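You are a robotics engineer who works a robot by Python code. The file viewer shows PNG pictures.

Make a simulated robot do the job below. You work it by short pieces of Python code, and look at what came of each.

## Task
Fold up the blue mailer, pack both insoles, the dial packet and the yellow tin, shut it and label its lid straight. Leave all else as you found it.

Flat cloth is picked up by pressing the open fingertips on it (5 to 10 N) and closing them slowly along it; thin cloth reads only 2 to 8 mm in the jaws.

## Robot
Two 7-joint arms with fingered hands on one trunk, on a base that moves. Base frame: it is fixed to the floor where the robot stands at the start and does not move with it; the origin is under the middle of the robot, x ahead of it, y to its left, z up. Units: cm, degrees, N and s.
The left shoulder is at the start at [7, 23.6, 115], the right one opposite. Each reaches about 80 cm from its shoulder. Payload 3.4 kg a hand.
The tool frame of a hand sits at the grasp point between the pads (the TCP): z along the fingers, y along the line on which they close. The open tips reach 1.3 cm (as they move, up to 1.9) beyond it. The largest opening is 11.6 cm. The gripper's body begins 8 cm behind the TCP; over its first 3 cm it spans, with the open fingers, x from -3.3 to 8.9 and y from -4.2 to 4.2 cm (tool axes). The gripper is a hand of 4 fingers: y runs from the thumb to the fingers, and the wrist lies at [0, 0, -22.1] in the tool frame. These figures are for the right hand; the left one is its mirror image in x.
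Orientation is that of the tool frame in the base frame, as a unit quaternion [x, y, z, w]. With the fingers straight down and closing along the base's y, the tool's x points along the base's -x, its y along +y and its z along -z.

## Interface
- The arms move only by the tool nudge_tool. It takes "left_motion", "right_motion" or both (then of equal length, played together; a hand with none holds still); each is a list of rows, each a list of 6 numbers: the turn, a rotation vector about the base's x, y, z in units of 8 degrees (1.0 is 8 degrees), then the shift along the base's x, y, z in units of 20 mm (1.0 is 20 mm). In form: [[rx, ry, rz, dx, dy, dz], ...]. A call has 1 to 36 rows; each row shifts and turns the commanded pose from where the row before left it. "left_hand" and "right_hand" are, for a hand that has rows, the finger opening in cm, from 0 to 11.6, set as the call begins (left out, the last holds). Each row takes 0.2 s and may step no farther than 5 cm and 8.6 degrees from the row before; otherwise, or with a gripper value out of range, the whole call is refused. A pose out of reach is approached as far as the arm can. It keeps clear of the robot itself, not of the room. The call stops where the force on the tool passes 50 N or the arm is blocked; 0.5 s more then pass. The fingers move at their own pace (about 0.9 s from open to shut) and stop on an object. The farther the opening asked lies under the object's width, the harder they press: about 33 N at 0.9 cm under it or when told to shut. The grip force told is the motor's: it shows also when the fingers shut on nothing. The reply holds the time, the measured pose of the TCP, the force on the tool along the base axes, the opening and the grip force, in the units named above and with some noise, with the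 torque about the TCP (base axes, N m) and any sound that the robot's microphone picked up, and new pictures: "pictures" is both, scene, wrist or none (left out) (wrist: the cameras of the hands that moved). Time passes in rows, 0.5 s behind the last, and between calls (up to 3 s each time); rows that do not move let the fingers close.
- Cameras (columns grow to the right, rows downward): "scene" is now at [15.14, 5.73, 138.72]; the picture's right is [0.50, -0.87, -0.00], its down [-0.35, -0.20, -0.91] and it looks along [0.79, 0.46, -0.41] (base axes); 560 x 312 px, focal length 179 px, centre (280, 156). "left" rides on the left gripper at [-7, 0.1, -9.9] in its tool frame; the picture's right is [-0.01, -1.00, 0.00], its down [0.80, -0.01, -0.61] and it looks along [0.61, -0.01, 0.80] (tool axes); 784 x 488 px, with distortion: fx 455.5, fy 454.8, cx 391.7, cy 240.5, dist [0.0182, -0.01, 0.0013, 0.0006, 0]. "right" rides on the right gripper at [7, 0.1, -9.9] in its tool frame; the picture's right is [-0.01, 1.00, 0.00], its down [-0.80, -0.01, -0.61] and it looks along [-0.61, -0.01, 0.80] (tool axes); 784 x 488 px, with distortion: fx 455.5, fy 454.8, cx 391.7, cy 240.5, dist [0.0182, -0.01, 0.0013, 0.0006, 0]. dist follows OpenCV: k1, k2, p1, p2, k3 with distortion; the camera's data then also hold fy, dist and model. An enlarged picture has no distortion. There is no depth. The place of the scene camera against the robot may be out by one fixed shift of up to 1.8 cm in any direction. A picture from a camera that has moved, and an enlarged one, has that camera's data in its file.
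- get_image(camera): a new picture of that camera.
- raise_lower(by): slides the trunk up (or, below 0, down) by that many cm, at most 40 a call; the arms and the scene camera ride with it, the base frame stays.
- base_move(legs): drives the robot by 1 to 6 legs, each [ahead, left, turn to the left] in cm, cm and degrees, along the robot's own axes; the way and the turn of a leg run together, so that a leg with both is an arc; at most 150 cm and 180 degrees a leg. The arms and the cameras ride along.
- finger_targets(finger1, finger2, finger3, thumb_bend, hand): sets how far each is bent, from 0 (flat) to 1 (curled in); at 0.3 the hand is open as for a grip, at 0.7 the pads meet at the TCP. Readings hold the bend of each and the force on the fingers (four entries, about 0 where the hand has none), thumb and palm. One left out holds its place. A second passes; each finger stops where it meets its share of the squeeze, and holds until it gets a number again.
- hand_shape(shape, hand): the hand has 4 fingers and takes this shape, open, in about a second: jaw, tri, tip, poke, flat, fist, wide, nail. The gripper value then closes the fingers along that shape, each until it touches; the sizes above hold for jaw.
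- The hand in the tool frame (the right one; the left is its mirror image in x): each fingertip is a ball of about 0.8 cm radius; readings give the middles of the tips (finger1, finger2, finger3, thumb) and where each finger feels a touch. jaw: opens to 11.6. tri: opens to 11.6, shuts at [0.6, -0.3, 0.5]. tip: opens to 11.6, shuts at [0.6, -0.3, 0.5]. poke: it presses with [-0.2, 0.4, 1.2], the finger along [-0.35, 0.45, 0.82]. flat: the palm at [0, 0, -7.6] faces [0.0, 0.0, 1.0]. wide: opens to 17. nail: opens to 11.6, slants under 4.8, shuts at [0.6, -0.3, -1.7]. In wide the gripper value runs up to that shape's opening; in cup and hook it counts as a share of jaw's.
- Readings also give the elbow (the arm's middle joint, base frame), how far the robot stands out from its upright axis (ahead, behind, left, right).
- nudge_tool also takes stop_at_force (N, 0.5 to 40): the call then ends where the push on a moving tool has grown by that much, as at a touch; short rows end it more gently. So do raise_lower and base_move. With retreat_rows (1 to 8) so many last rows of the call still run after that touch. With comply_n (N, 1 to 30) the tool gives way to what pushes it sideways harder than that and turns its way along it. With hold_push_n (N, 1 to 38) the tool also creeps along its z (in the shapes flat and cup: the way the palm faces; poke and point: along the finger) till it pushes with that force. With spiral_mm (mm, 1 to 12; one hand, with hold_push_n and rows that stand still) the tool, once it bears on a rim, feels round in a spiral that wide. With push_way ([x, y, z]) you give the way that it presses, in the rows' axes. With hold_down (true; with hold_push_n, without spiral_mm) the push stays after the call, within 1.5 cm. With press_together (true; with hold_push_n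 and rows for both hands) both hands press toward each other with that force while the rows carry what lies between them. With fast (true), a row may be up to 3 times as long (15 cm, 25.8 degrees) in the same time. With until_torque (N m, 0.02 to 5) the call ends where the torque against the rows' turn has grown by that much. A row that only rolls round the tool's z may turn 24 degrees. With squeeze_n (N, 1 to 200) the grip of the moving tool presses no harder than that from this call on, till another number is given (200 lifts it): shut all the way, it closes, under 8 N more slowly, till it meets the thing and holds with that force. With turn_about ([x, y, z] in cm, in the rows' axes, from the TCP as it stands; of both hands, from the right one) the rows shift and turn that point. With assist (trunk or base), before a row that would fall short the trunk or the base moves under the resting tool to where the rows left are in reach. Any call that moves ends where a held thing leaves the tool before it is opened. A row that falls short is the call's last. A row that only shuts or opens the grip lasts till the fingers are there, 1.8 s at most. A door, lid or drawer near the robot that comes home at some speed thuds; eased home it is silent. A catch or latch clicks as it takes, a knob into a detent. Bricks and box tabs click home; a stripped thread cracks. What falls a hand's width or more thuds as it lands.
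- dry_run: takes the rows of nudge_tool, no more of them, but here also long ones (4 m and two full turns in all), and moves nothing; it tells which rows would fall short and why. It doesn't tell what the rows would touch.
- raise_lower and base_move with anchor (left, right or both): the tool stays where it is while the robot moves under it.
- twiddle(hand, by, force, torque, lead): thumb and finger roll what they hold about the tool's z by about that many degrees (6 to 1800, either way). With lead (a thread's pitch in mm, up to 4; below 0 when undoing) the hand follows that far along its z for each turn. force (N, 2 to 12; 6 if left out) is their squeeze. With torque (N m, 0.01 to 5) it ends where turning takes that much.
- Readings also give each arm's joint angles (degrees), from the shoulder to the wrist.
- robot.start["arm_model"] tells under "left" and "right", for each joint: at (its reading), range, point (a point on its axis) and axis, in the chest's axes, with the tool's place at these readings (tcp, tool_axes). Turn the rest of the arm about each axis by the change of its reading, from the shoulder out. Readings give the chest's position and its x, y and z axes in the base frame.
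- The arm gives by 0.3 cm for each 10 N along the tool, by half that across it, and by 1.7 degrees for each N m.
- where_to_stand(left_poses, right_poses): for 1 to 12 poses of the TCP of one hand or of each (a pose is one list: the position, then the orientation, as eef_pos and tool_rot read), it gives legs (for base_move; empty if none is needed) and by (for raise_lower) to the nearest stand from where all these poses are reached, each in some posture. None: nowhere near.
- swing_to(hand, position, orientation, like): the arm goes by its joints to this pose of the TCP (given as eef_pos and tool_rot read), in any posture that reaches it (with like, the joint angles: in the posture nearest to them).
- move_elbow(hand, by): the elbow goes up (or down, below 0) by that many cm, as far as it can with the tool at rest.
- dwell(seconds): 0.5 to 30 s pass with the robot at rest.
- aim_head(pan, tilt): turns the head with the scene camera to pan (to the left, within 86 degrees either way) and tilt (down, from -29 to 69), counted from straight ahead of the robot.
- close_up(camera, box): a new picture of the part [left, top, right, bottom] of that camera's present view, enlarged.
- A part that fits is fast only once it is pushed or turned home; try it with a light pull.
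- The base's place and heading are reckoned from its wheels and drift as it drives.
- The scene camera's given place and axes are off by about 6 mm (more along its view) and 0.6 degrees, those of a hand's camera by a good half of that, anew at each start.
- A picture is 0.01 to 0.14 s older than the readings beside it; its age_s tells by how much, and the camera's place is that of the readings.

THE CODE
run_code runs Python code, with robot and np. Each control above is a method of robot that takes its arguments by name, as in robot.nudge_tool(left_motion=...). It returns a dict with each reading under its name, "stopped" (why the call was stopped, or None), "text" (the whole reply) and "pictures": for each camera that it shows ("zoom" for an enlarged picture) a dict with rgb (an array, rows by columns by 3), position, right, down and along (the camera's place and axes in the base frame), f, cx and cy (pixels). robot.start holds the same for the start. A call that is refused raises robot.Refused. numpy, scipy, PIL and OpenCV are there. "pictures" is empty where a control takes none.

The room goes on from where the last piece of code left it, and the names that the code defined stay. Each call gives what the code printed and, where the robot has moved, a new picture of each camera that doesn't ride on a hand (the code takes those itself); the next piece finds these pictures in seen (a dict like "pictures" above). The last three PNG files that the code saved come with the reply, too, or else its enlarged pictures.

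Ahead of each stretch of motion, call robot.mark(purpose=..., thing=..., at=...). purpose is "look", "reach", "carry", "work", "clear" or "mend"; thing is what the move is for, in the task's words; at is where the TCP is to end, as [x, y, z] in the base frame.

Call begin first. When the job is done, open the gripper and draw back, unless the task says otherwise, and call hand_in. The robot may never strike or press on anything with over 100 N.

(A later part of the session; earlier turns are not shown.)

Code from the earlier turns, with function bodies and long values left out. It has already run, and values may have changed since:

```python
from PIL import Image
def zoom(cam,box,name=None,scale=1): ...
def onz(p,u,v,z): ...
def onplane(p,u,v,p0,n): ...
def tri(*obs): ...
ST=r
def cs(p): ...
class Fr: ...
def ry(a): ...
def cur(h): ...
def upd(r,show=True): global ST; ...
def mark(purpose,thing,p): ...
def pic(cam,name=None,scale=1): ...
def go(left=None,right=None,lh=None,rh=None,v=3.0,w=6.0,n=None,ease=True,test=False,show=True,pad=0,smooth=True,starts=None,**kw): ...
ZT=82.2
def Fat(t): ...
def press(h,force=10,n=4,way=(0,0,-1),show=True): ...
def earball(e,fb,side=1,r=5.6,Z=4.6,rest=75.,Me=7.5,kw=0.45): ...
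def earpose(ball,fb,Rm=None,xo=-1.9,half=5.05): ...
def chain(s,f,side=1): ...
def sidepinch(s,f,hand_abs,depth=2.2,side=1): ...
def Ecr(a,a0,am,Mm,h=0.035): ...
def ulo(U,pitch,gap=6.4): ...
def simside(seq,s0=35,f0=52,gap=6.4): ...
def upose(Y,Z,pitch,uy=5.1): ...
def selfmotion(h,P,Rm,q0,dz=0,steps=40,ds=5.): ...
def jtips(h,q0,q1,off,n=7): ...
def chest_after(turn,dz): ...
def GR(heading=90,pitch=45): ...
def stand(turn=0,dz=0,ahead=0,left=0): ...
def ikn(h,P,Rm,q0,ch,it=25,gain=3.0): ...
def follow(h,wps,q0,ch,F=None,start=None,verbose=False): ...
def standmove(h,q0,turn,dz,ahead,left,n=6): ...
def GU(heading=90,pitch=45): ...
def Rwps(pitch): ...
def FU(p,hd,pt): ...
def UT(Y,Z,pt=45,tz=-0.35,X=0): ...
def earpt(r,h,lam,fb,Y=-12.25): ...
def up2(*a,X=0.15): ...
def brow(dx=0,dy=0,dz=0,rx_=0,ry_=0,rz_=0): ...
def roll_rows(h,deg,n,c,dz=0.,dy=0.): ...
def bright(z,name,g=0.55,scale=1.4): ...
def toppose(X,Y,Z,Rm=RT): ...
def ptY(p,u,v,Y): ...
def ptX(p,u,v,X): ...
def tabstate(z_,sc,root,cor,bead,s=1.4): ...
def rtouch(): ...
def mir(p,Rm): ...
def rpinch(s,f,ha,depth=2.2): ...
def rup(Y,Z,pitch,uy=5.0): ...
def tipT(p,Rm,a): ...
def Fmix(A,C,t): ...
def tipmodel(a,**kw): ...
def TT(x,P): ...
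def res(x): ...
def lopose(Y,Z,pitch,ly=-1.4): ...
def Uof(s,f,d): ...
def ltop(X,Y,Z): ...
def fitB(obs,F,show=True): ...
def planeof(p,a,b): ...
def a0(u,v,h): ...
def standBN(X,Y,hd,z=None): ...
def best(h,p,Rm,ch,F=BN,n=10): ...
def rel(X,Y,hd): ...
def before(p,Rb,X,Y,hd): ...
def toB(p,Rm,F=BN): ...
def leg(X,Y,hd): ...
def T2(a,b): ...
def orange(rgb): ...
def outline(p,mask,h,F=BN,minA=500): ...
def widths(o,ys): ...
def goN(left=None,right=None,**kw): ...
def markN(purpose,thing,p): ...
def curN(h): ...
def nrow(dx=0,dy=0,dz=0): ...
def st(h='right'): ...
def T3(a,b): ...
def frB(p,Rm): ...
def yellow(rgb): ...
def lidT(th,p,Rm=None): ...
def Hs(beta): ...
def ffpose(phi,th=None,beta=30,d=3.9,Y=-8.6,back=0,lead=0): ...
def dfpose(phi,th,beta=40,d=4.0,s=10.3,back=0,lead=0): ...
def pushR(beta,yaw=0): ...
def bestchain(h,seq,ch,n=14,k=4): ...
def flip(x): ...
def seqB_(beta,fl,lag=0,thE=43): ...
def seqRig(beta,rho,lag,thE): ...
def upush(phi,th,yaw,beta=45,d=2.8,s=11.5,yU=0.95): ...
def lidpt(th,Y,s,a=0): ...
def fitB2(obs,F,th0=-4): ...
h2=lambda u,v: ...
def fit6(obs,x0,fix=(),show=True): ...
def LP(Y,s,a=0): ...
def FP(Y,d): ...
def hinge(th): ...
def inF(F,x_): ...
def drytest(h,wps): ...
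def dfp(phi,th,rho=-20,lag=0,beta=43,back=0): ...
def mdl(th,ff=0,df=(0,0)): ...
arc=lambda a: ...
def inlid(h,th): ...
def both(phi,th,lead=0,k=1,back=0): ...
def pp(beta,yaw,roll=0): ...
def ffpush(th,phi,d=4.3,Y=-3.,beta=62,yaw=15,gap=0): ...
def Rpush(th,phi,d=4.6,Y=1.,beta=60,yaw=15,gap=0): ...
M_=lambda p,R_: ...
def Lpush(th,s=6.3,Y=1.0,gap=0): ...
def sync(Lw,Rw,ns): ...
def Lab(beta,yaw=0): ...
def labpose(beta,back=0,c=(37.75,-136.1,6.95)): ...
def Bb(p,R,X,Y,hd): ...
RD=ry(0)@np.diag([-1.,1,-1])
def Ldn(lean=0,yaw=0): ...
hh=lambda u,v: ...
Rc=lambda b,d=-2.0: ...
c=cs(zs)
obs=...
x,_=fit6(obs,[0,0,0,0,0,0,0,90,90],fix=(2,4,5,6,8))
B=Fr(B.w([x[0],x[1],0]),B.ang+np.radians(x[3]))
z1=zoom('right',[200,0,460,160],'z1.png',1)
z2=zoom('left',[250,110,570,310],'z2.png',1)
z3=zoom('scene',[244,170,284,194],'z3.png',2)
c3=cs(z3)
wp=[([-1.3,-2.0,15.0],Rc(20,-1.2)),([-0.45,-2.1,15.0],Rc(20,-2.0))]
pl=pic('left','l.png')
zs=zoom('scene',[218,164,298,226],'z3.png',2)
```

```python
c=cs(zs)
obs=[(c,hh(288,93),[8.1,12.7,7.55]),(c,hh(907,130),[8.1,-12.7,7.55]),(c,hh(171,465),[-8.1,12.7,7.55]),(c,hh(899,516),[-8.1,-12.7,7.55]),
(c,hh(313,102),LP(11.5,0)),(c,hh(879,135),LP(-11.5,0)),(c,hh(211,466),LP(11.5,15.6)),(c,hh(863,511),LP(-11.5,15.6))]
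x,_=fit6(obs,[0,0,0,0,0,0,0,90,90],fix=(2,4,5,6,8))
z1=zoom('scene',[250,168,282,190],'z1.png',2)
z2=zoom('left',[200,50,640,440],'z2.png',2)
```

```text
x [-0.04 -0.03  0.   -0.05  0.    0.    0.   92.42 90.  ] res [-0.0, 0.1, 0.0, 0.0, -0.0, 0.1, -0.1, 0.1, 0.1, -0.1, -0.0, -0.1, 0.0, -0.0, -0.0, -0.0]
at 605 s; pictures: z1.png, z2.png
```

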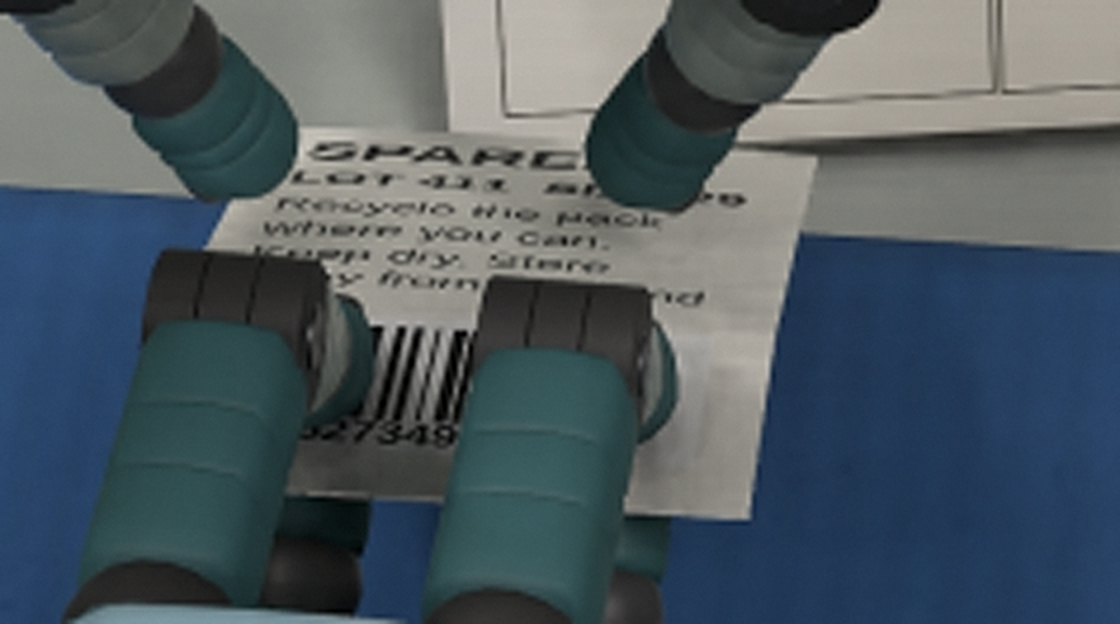

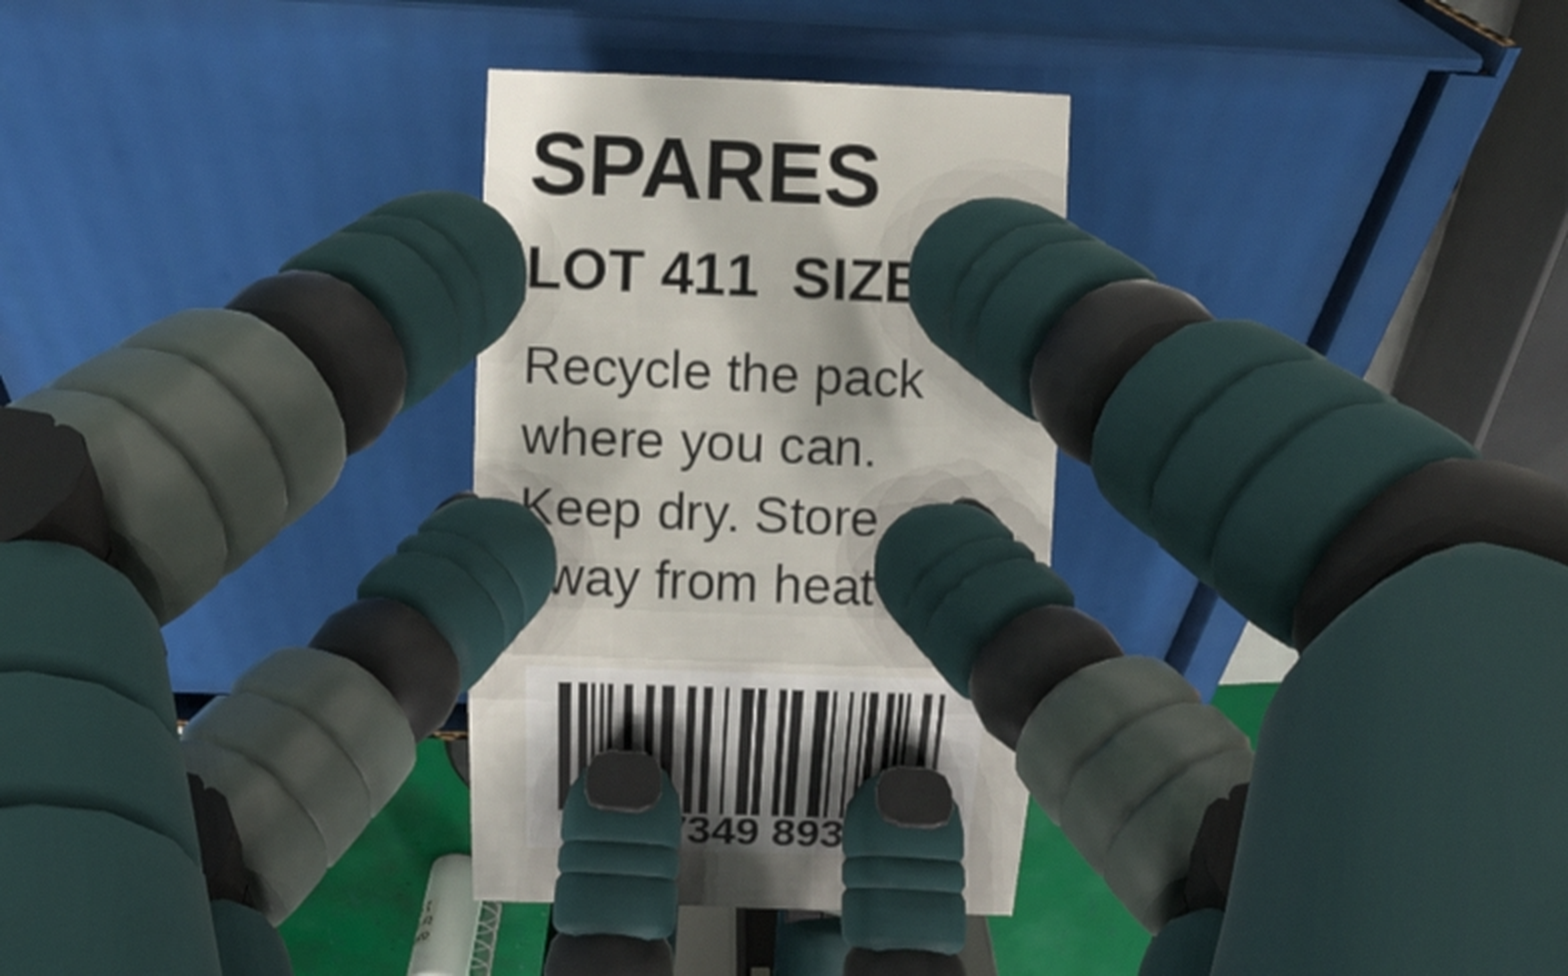

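```python
B=Fr(B.w([x[0],x[1],0]),B.ang+np.radians(x[3]))
c1=cs(z1)
for uvS,uvL in (((817,157),(1070,95)),((749,520),(1013,916))):
    X,e=tri((c1,*hh(*uvS)),(z2,*hh(*uvL)));print(B.b(X).round(2),e);
    Z=X[2]
    print('  left cam both',[B.b(onz(z2,*hh(*uv),Z)).round(2).tolist() for uv in ([(487,69),(1070,95)] if uvS[0]>800 else [(473,901),(1013,916)])])
    print('  scene both',[B.b(onz(c1,*hh(*uv),Z)).round(2).tolist() for uv in ([(300,127),(817,157)] if uvS[0]>800 else [(288,494),(749,520)])])
print('hinge line left cam',[B.b(onz(pl,*uv,ZT+7.5)).round(2).tolist() for uv in [(41,42),(677,77)]])
P,Rm=cur('right');print(B.b(P))
for uv in ((749,520),(288,494),(775,335)):
    X=onplane(c1,*hh(*uv),P-Rm[:,1]*0.12,Rm[:,1]);print(B.b(X).round(2),(Rm.T@(X-P)).round(2))
```

```text
[ 7.67 -5.74  9.87] [0.09, 0.09]
  left cam both [[7.64, 1.81, 9.87], [7.69, -5.82, 9.87]]
  scene both [[7.63, 1.62, 9.87], [7.63, -5.66, 9.87]]
[-2.   -5.86 15.77] [0.06, 0.06]
  left cam both [[-2.06, 1.74, 15.77], [-1.99, -5.92, 15.77]]
  scene both [[-2.05, -0.31, 15.77], [-2.02, -5.81, 15.77]]
hinge line left cam [[7.62, 11.49, 7.5], [7.56, -11.8, 7.5]]
[-0.63 -2.22 14.92]
[-1.63 -5.75 15.15] [-3.56 -0.12 -0.92]
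[-1.68 -0.19 15.18] [ 2.   -0.12 -1.14]
[ 1.92 -5.7  13.86] [-3.4  -0.12  2.85]
at 605 s; pictures: none, as the robot has not moved
```

```python
Yl=-2.2;d=-2.3
wp=[([-2.3,Yl,14.2],Rc(20,d)),([-2.8,Yl,13.2],Rc(20,d)),([-2.85,Yl,12.4],Rc(20,d)),([-3.6,Yl,11.3],Rc(29,d)),([-3.85,Yl,10.35],Rc(36,d)),([-3.85,Yl,9.7],Rc(40,d))]
print(drytest('right',wp))
mark('carry','label',wp[-1][0])
r=go(right=wp,v=0.8,w=3,pad=1,stop_at_force=4)
pl=pic('left','l.png');pr=pic('right','r.png');zs=zoom('scene',[218,164,298,226],'z3.png',2)
```

```text
every row is in reach
t 608.4 stopped: None | chest z 130.5
left tcp [ 5.58 -1.24 15.18] z [-0.01  0.   -1.  ] y [-0.04  1.    0.  ] F [-1.07 -0.32 -0.6 ] gap 3.48 grip 0.1 ff [0.0, 0.0, 0.0, 0.0, 0.0, 0.1] q [  53.    3.  -46.   64.   38. -102.  128.]
right tcp [-3.81 -2.25  9.69] z [ 0.77 -0.05 -0.64] y [ 0.64 -0.    0.77] F [-0.66 -0.29  0.4 ] gap 0.4 grip 9.3 ff [5.1, 6.4, 5.7, 0.0, 5.8, 0.0] q [ 17.  -1. -66.  91. -33. -84.  72.]
   > right_touch: [[1.92, -0.08, 0.27], [-1.89, -0.14, 0.28], [-1.9, -0.18, 0.24], [1.85, -0.19, 0.32]]
   > right joints allow a turn about the tool's z of: [50.0, -310.0]
at 608 s; pictures: scene, l.png, r.png, z3.png
```

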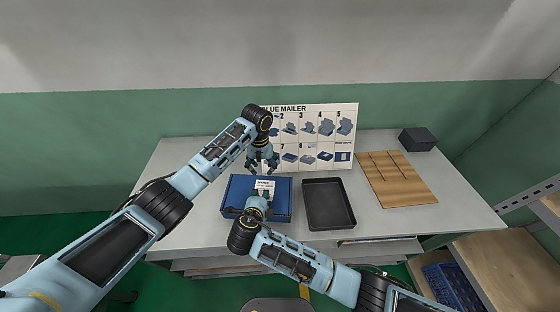

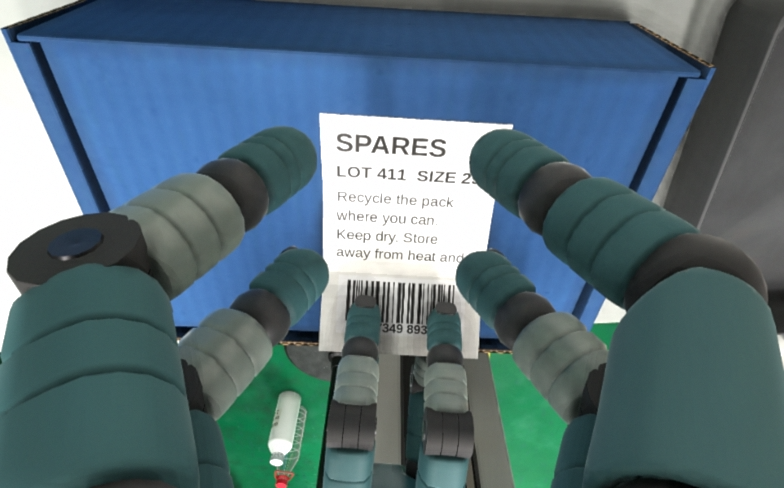

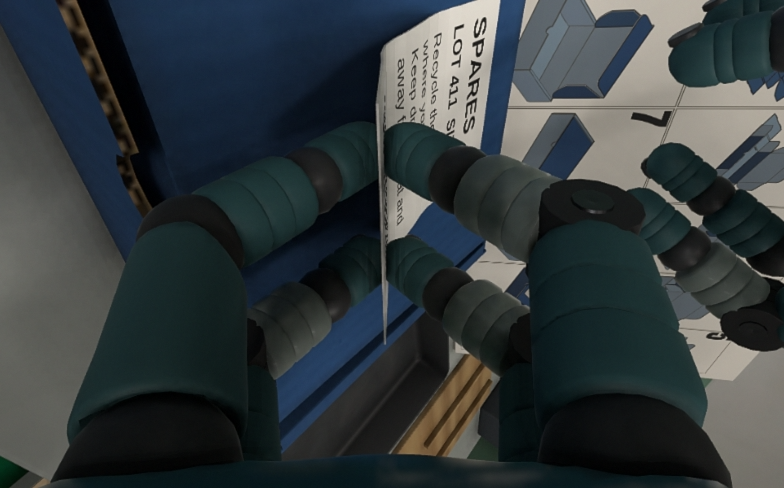

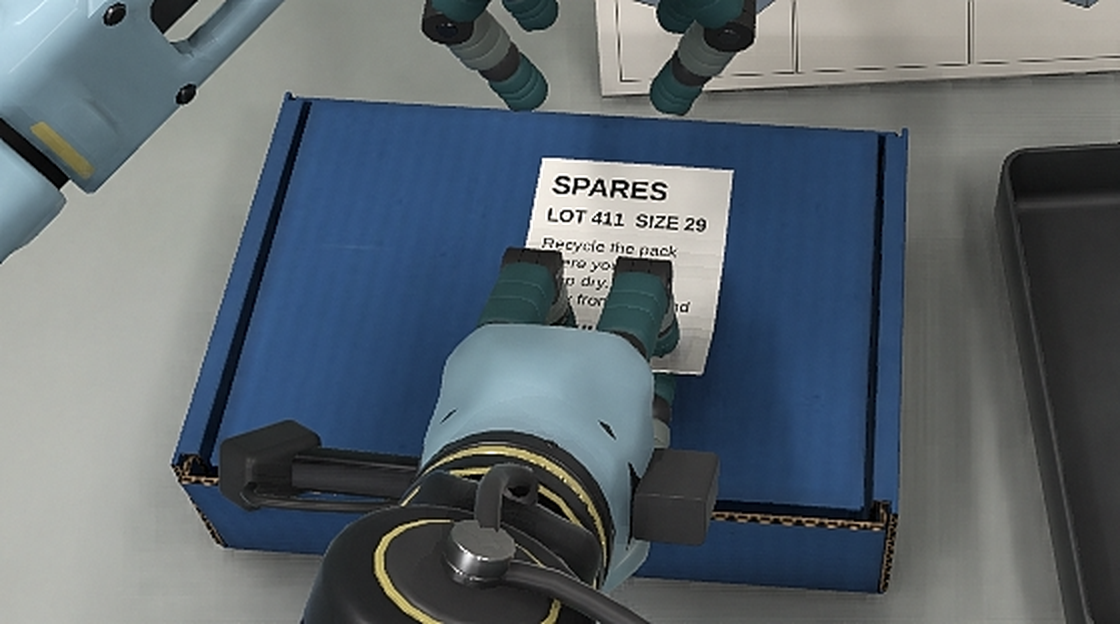

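```python
c=cs(zs)
print('scene',[B.b(onz(c,*hh(*uv),ZT+7.5)).round(2).tolist() for uv in [(542,157),(733,169),(528,235),(723,258),(313,102),(879,135)]])
print('left',[B.b(onz(pl,*uv,ZT+7.5)).round(2).tolist() for uv in [(319,113),(512,124),(322,190),(41,42),(677,77)]])
Lt=lambda t: ry(-t)@RD
print(Lt(8).round(2))
Rl=Lt(8); tipl=np.array([1.9,0,1.35])
pc=np.array([3.7,-2.0,7.45])-Rl@tipl; print(pc, pc+Rl@np.array([-1.9,0,1.35]))
wp=[(pc+[0,0,2.5],Rl),(pc+[0,0,0.55],Rl)]
print(drytest('left',wp))
```

```text
scene [[5.82, 1.82, 7.5], [5.79, -5.82, 7.5], [2.2, 1.79, 7.5], [1.72, -5.8, 7.5], [7.82, 11.58, 7.5], [7.84, -11.55, 7.5]]
left [[5.47, 1.63, 7.5], [5.4, -6.08, 7.5], [1.9, 1.67, 7.5], [7.6, 11.49, 7.5], [7.55, -11.82, 7.5]]
[[-0.99  0.    0.14]
 [ 0.    1.    0.  ]
 [-0.14  0.   -0.99]]
[ 5.39 -2.    9.05] [ 7.46 -2.    7.98]
every row is in reach
at 608 s; pictures: scene
```

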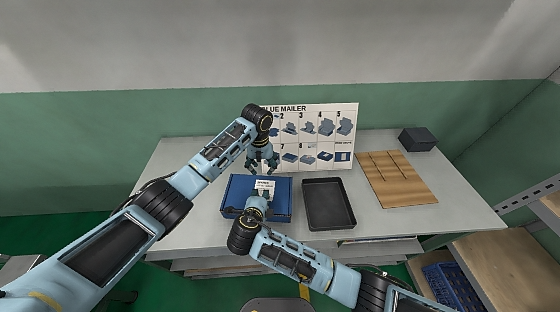

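```python
pc=pc+[0.4,0,0]
wp=[(pc+[0,0,2.5],Rl),(pc+[0,0,0.6],Rl)]
mark('work','label',pc)
r=go(left=wp,v=1.8,w=4,pad=0,show=False)
r=press('left',14,n=6)
print(ST['left_mean force'] if 'left_mean force' in ST else '')
pl=pic('left','l.png');pr=pic('right','r.png')
```

```text
t 611.8 stopped: None | chest z 130.42
left tcp [ 5.71 -2.11  9.06] z [ 0.13  0.   -0.99] y [0. 1. 0.] F [-0.79  1.86 15.  ] gap 3.58 grip 0.1 ff [0.0, 6.1, 8.9, 0.0, 0.0, 0.0] q [ 46.   5. -50.  66.  31. -89. 127.]
right tcp [-3.84 -2.28  9.72] z [ 0.77 -0.05 -0.64] y [ 0.64 -0.    0.77] F [1.01 0.54 0.1 ] gap 0.43 grip 9.3 ff [4.9, 6.0, 5.8, 0.0, 4.9, 0.1] q [ 17.  -1. -66.  90. -33. -84.  72.]
   > left_touch: [-, [2.34, 2.85, 1.46], [2.29, -2.75, 1.39], -]
   > right_touch: [[1.84, -0.11, 0.32], [-1.86, -0.19, 0.33], [-1.86, -0.21, 0.26], [1.93, -0.18, 0.34]]
   > left joints allow a turn about the tool's z of: [310.0, -60.0]
[0.29, 0.75, 10.93]
at 612 s; pictures: scene, l.png, r.png
```

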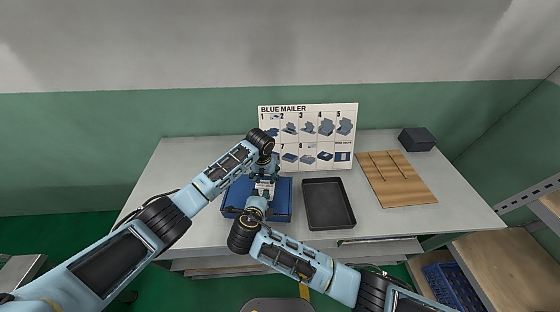

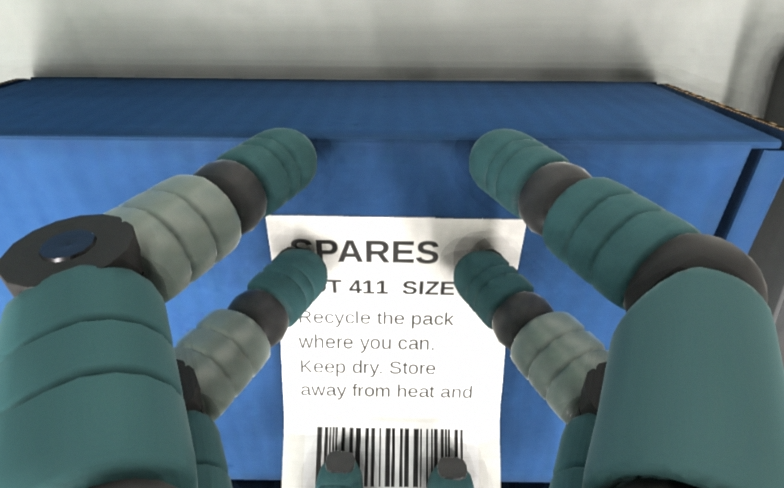

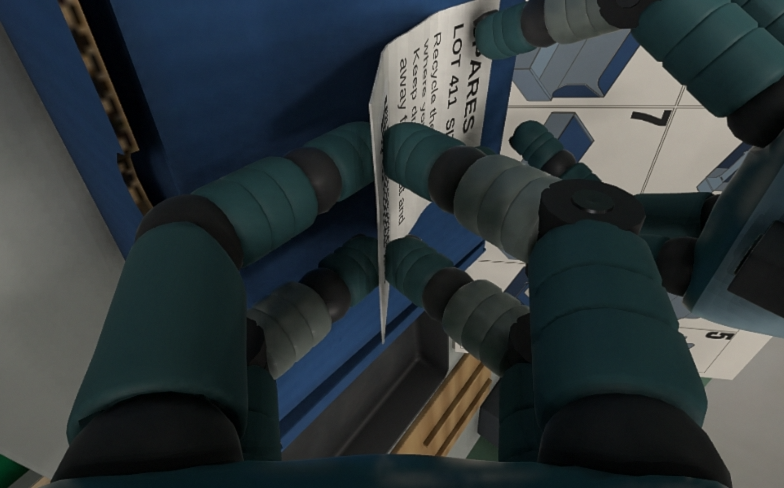

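```python
P,Rm=cur('right');pb=B.b(P);Rb=Rc(40,d)
tg=pb+Rb[:,1]*0.55
mark('clear','label',[-9,-2.3,11])
r=go(right=[(tg,Rb)],n=2,pad=2,rh=2.2)
print(ST['right_fingertips'])
pl=pic('left','l.png');pr=pic('right','r.png')
```

```text
t 613.4 stopped: None | chest z 130.42
left tcp [ 5.72 -2.08  9.04] z [ 0.13  0.   -0.99] y [0.01 1.   0.  ] F [-0.28  2.48 12.6 ] gap 3.61 grip 0.0 ff [0.0, 7.7, 5.3, 0.0, 0.1, 0.0] q [ 46.   5. -50.  66.  31. -90. 127.]
right tcp [-3.56 -2.15 10.11] z [ 0.77 -0.04 -0.64] y [ 0.64 -0.    0.77] F [-0.19 -1.08  0.4 ] gap 1.66 grip 3.3 ff [0.0, 0.8, 1.2, 0.1, 0.5, 0.0] q [ 17.  -1. -65.  91. -32. -83.  71.]
   > left_touch: [-, [2.31, 2.8, 1.43], [2.3, -2.74, 1.33], -]
   > right_touch: [-, [-1.97, -0.11, 0.17], [-1.66, -0.31, -0.21], [1.99, -0.61, -0.11]]
   > right joints allow a turn about the tool's z of: [50.0, -310.0]
[[1.86, 0.35, 0.03], [-1.98, 0.46, -0.03], [-1.92, -1.01, 0.05], [1.85, -1.21, 0.19]]
at 613 s; pictures: scene, l.png, r.png
```

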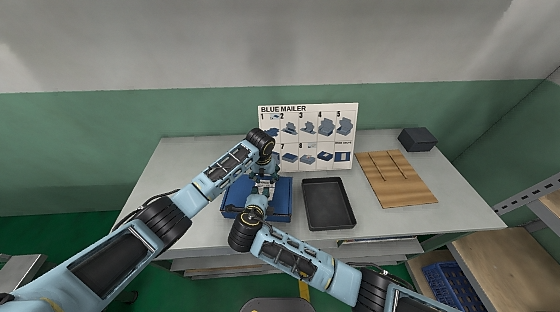

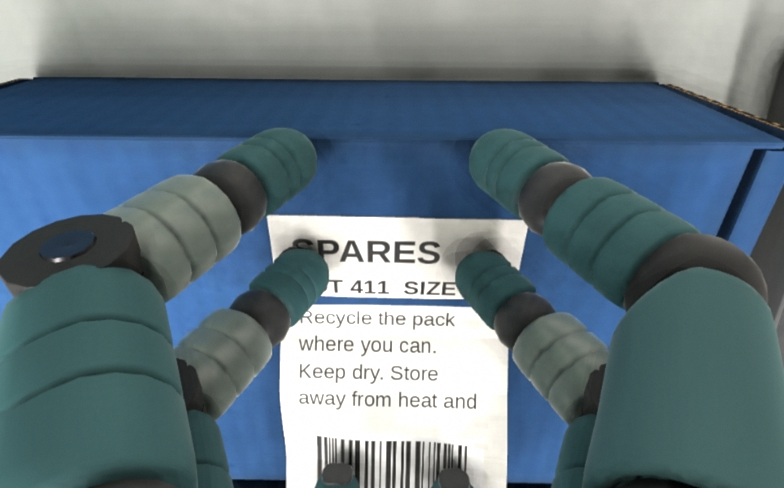

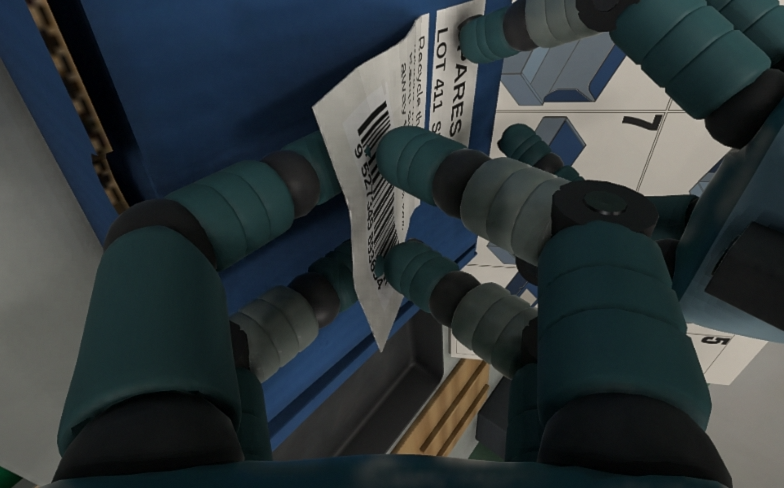

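```python
q=robot.get_image(camera='right');print(q['text'][:1800])
Image.fromarray(q['pictures']['right']['rgb']).save('r.png')
```

```text
taken
at 613 s; pictures: r.png
```

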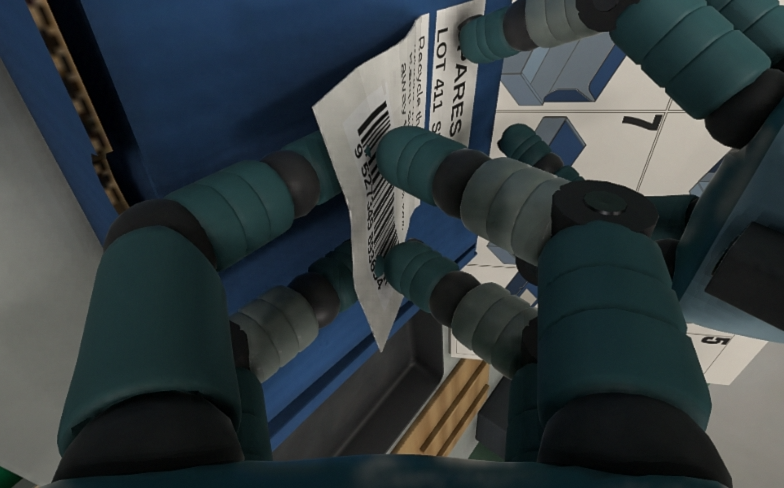

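```python
print(ST['right_bend'])
r=upd(robot.finger_targets(finger1=0.5,finger2=0.5,hand='right'),True)
print(ST['right_fingertips'],ST['right_bend'])
pl=pic('left','l.png');pr=pic('right','r.png')
```

```text
[0.73, 0.72, 0.7, 0.64]
t 615.2 stopped: None | chest z 130.41
left tcp [ 5.71 -2.13  9.04] z [ 0.13 -0.   -0.99] y [ 0.  1. -0.] F [-0.19  1.25 12.4 ] gap 3.49 grip 0.0 ff [0.1, 5.1, 7.5, 0.1, 0.1, 0.0] q [ 46.   5. -50.  66.  31. -89. 127.]
right tcp [-3.57 -2.13 10.12] z [ 0.77 -0.04 -0.64] y [ 0.64 -0.    0.77] F [-0.23 -0.77  0.2 ] gap 1.58 grip 0.8 ff [0.0, 0.0, 0.6, 0.0, 0.5, 0.0] q [ 17.  -1. -65.  91. -32. -84.  71.]
   > left_touch: [-, [2.3, 2.58, 1.29], [2.35, -2.84, 1.42], -]
   > right_touch: [-, -, [-1.49, -0.42, -0.09], [1.91, -0.54, -0.01]]
[[1.92, 1.76, 0.5], [-1.88, 1.19, 0.2], [-1.92, -1.01, 0.05], [1.85, -1.21, 0.19]] [0.63, 0.67, 0.7, 0.65]
at 615 s; pictures: scene, l.png, r.png
```

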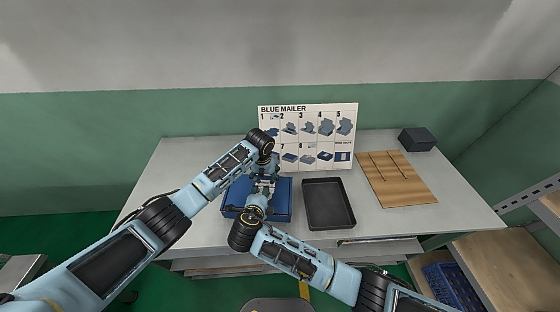

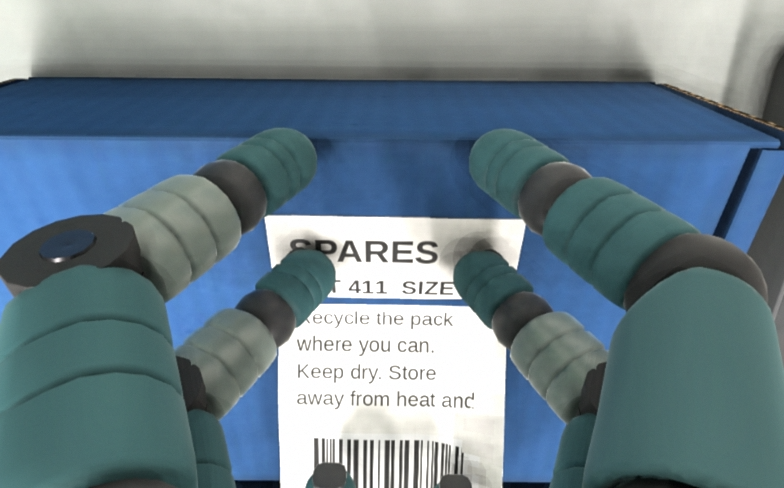

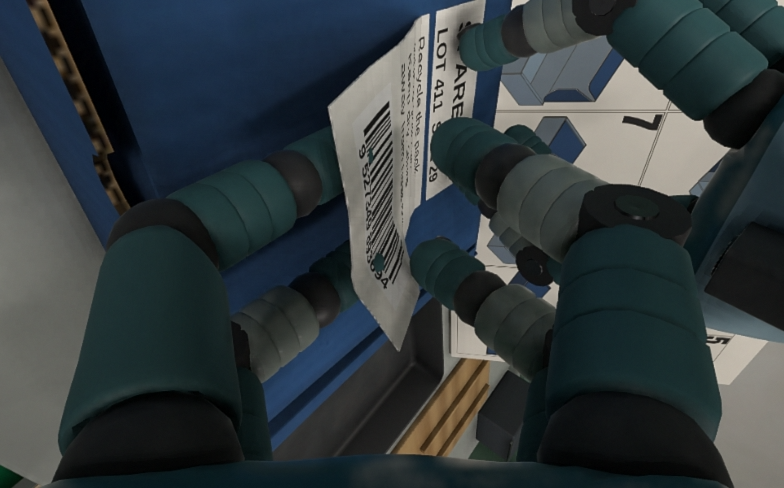

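```python
wp=[([-5.0,-2.15,9.95],Rc(40,d)),([-8.3,-2.15,9.95],Rc(40,d))]
mark('clear','label',wp[-1][0])
r=go(right=wp,v=0.6,pad=1,stop_at_force=5)
print(ST['right_fingertips'],ST['right_bend'])
pl=pic('left','l.png');pr=pic('right','r.png');zs=zoom('scene',[218,164,298,226],'z3.png',2)
```

```text
t 616.4 stopped: stopped in row 3 (right hand): the force on the tool changed by as much as was asked; the commanded pose now lies on the row's line, as far along as the tool got | chest z 130.42
left tcp [ 5.67 -2.09  9.01] z [ 0.13 -0.   -0.99] y [ 0.  1. -0.] F [ 0.37 -0.77 13.8 ] gap 3.57 grip 0.0 ff [0.1, 6.1, 7.9, 0.1, 0.0, 0.1] q [ 46.   5. -50.  66.  31. -89. 127.]
right tcp [-3.64 -2.    9.88] z [ 0.77 -0.04 -0.64] y [ 0.64 -0.    0.77] F [ 0.23  0.16 -0.3 ] gap 1.58 grip 0.3 ff [0.0, 0.1, 0.4, 0.0, 0.4, 0.0] q [ 17.  -1. -66.  91. -33. -83.  71.]
   > left_touch: [-, [2.28, 2.72, 1.24], [2.34, -2.71, 1.25], -]
   > right_touch: [-, -, [-1.38, -0.41, -0.2], [1.79, -0.49, -0.02]]
   > right joints allow a turn about the tool's z of: [50.0, -310.0]
   > stopped in row 3 (right hand): the force on the tool changed by as much as was asked; the commanded pose now lies on the row's line, as far along as the tool got
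[[1.92, 1.76, 0.5], [-1.88, 1.19, 0.2], [-1.92, -1.01, 0.05], [1.85, -1.21, 0.19]] [0.63, 0.67, 0.7, 0.65]
at 616 s; pictures: scene, l.png, r.png, z3.png
```

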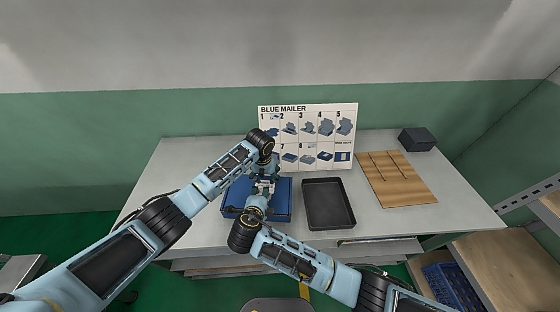

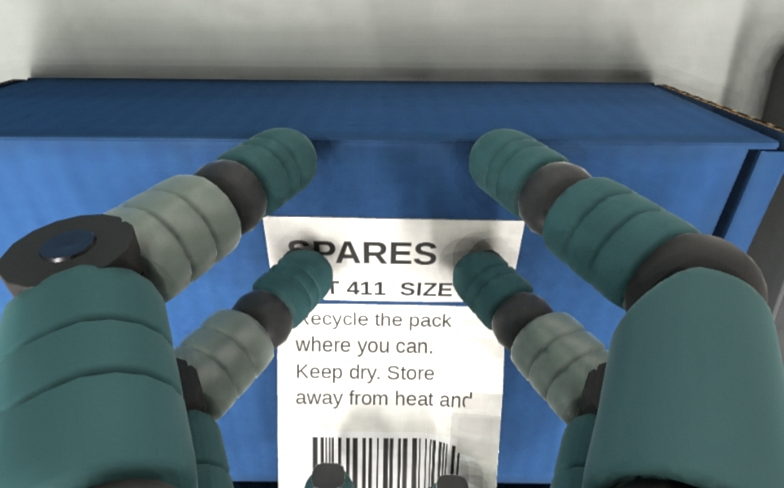

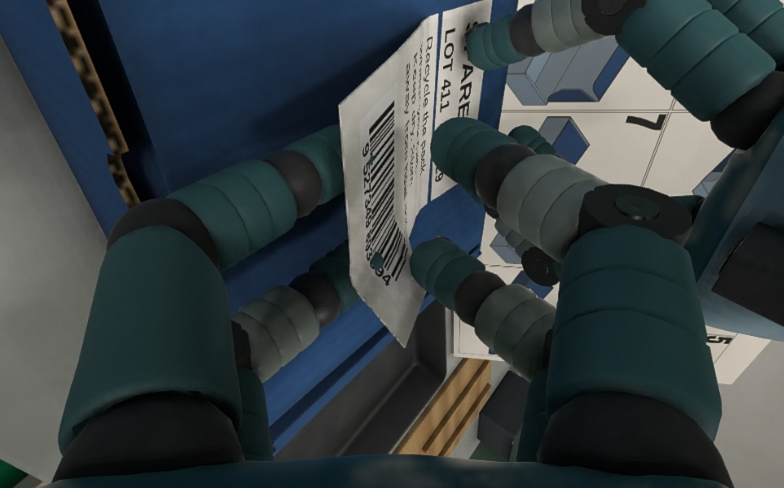

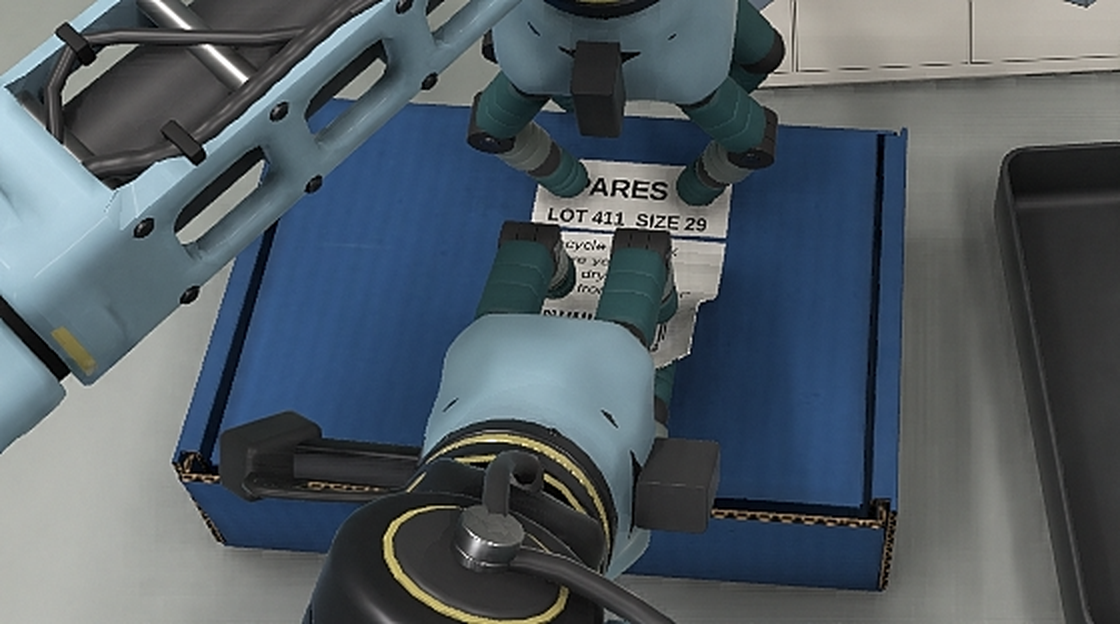

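```python
z1=zoom('right',[270,80,510,370],'z1.png',2)
z2=zoom('scene',[250,172,282,200],'z2.png',2)
z3=zoom('left',[240,300,540,488],'z3.png',1)
print(r['text'])
```

```text
clock: 616.4
left_eef_pos: [57.0, 59.04, 91.21]
left_tool_rot: [-0.083, 0.994, 0.005, 0.067]
left_force: [0.5, -0.7, 13.8]
left_still pressing with: 14
left_wrist_torque: [-0.11, 0.27, -0.01]
left_finger_gap: 3.57
left_grasp_force: 0.0
left_shape: jaw
left_bend: [0.58, 0.58, 0.58, 0.58]
left_finger forces: [0.1, 6.1, 7.9, 0.1, 0.0, 0.1]
left_fingertips: [[-1.91, 2.6, 0.33], [1.96, 2.5, 0.4], [1.94, -2.42, 0.47], [-1.94, -2.66, 0.52]]
left_touch: [-, [2.28, 2.72, 1.24], [2.34, -2.71, 1.25], -]
left_joint angles: [45.5, 4.7, -49.6, 65.9, 30.9, -89.3, 127.1]
left_elbow: [26.22, 71.11, 112.39]
right_eef_pos: [47.81, 57.55, 92.08]
right_tool_rot: [0.59, 0.688, 0.313, 0.285]
right_force: [0.2, 0.2, -0.3]
right_wrist_torque: [0.0, -0.01, 0.04]
right_finger_gap: 1.58
right_grasp_force: 0.3
right_shape: fingers
right_bend: [0.63, 0.67, 0.7, 0.65]
right_finger forces: [0.0, 0.1, 0.4, 0.0, 0.4, 0.0]
right_fingertips: [[1.92, 1.76, 0.5], [-1.88, 1.19, 0.2], [-1.92, -1.01, 0.05], [1.85, -1.21, 0.19]]
right_touch: [-, -, [-1.38, -0.41, -0.2], [1.79, -0.49, -0.02]]
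right_joint angles: [16.7, -1.1, -65.6, 90.9, -32.9, -83.4, 71.1]
right_elbow: [25.16, 25.44, 104.47]
right joints allow a turn about the tool's z of: [50.0, -310.0]
trunk travel left (down, up): [-81.1, 12.9]
robot x, y, heading: [4.91, 41.25, 13.8]
stands out: [62.8, 26.3, 31.2, 29.7]
chest position: [5.12, 41.52, 130.42]
chest axes: [[0.971, 0.239, -0.0008], [-0.239, 0.971, 0.0], [0.0008, 0.0002, 1.0]]
head pan, tilt: [0.1, 48.0]
stopped in row 3 (right hand): the force on the tool changed by as much as was asked; the commanded pose now lies on the row's line, as far along as the tool got
at 616 s; pictures: z1.png, z2.png, z3.png
```

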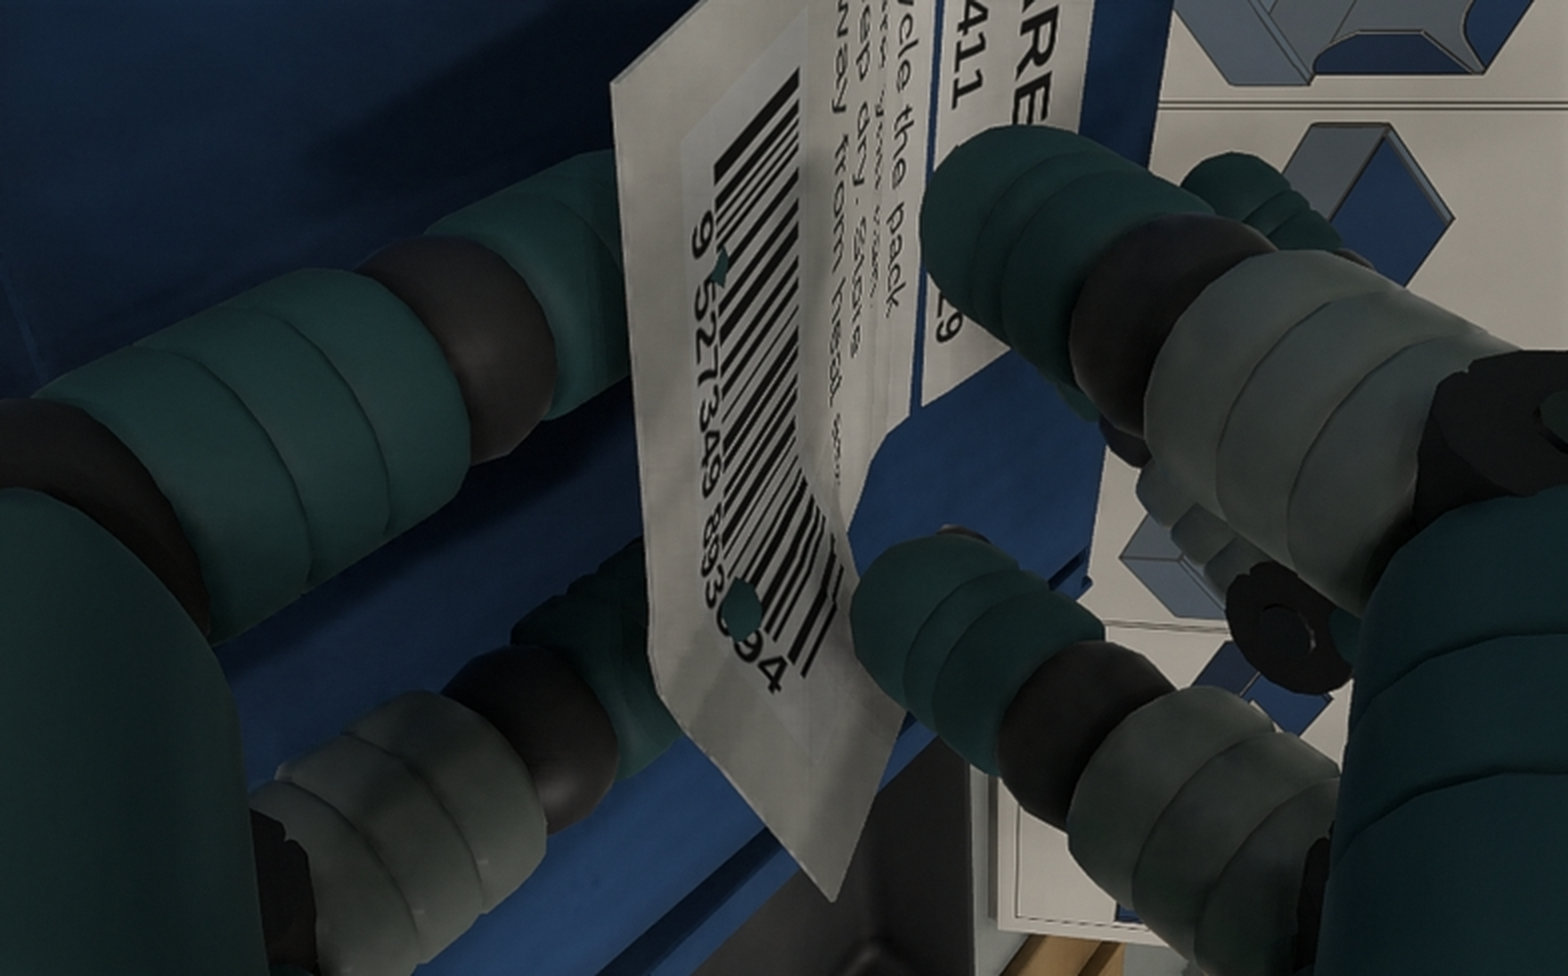

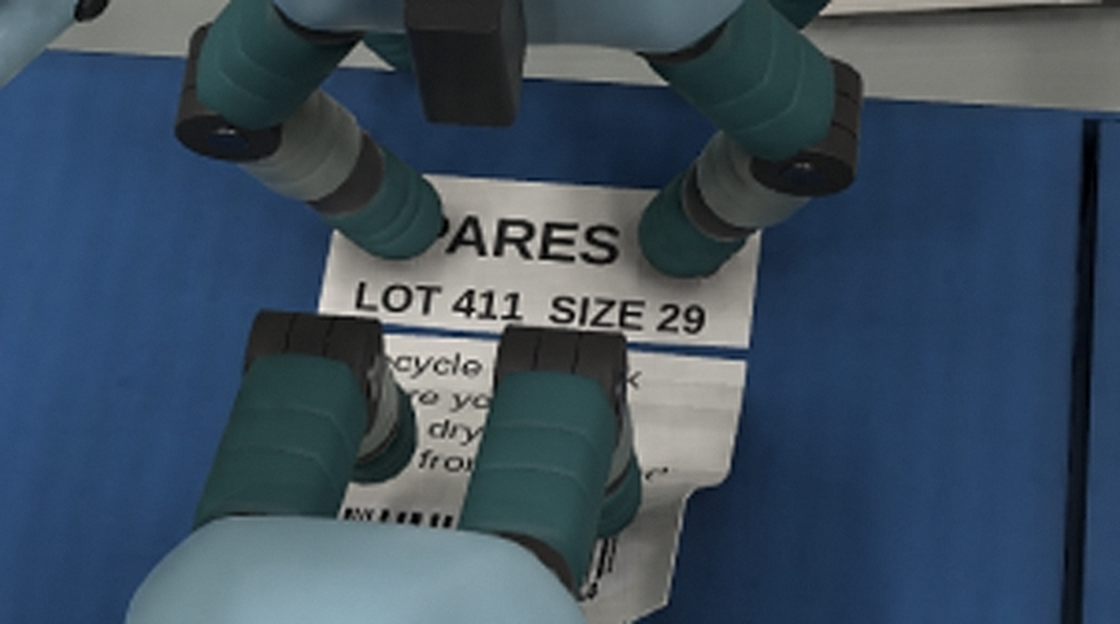

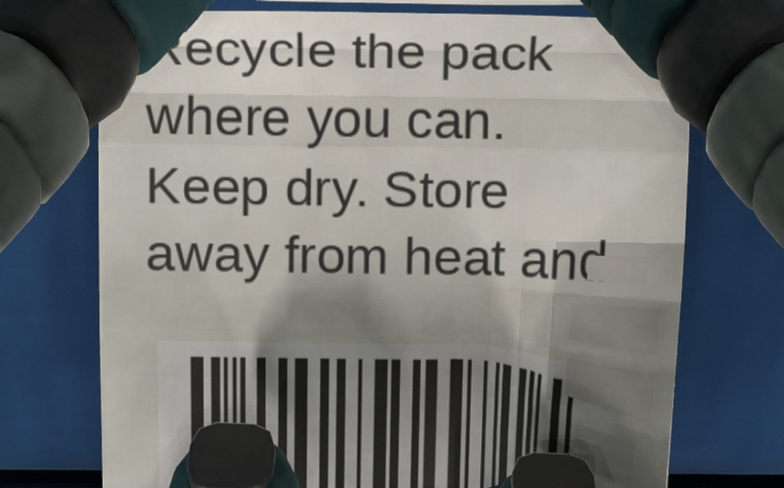

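```python
P,Rm=cur('right');pr=pic('right')
for nm,uv,x_ in [('thumb tip',(345,165),1.85),('thumb dist joint',(293,186),1.85),('thumb mid joint',(163,238),1.85),('f3 dist',(315,297),-1.9),('f1 dist',(497,172),1.9),('f1 knuckle',(640,225),1.9)]:
    X=onplane(pr,*uv,P+Rm[:,0]*x_,Rm[:,0]);print(nm,(Rm.T@(X-P)).round(2),B.b(X).round(2))
c=cs(zs)
obs=[(c,hh(907,128),[8.1,-12.7,7.55]),(c,hh(171,463),[-8.1,12.7,7.55]),(c,hh(899,513),[-8.1,-12.7,7.55]),
(c,hh(879,134),LP(-11.5,0)),(c,hh(211,464),LP(11.5,15.6)),(c,hh(863,508),LP(-11.5,15.6))]
x,_=fit6(obs,[0,0,0,0,0,0,0,90,90],fix=(2,4,5,6,8))
z1=zoom('right',[0,0,400,400],'z1.png',2)
```

```text
thumb tip [ 1.85 -0.95 -0.46] [-4.55 -0.13  9.4 ]
thumb dist joint [ 1.85 -1.99 -1.39] [-5.94 -0.1   9.2 ]
thumb mid joint [ 1.85 -4.05 -3.23] [-8.66 -0.03  8.8 ]
f3 dist [-1.9  -1.99 -0.96] [-5.71 -3.86  9.01]
f1 dist [ 1.9   2.47 -0.93] [-2.72 -0.07 12.33]
f1 knuckle [ 1.9   4.73 -2.99] [-2.84  0.01 15.38]
x [-0.01 -0.03  0.   -0.06  0.    0.    0.   92.48 90.  ] res [0.0, 0.1, 0.0, 0.1, -0.1, 0.1, -0.0, -0.2, 0.1, -0.0, -0.0, -0.0]
at 616 s; pictures: z1.png
```

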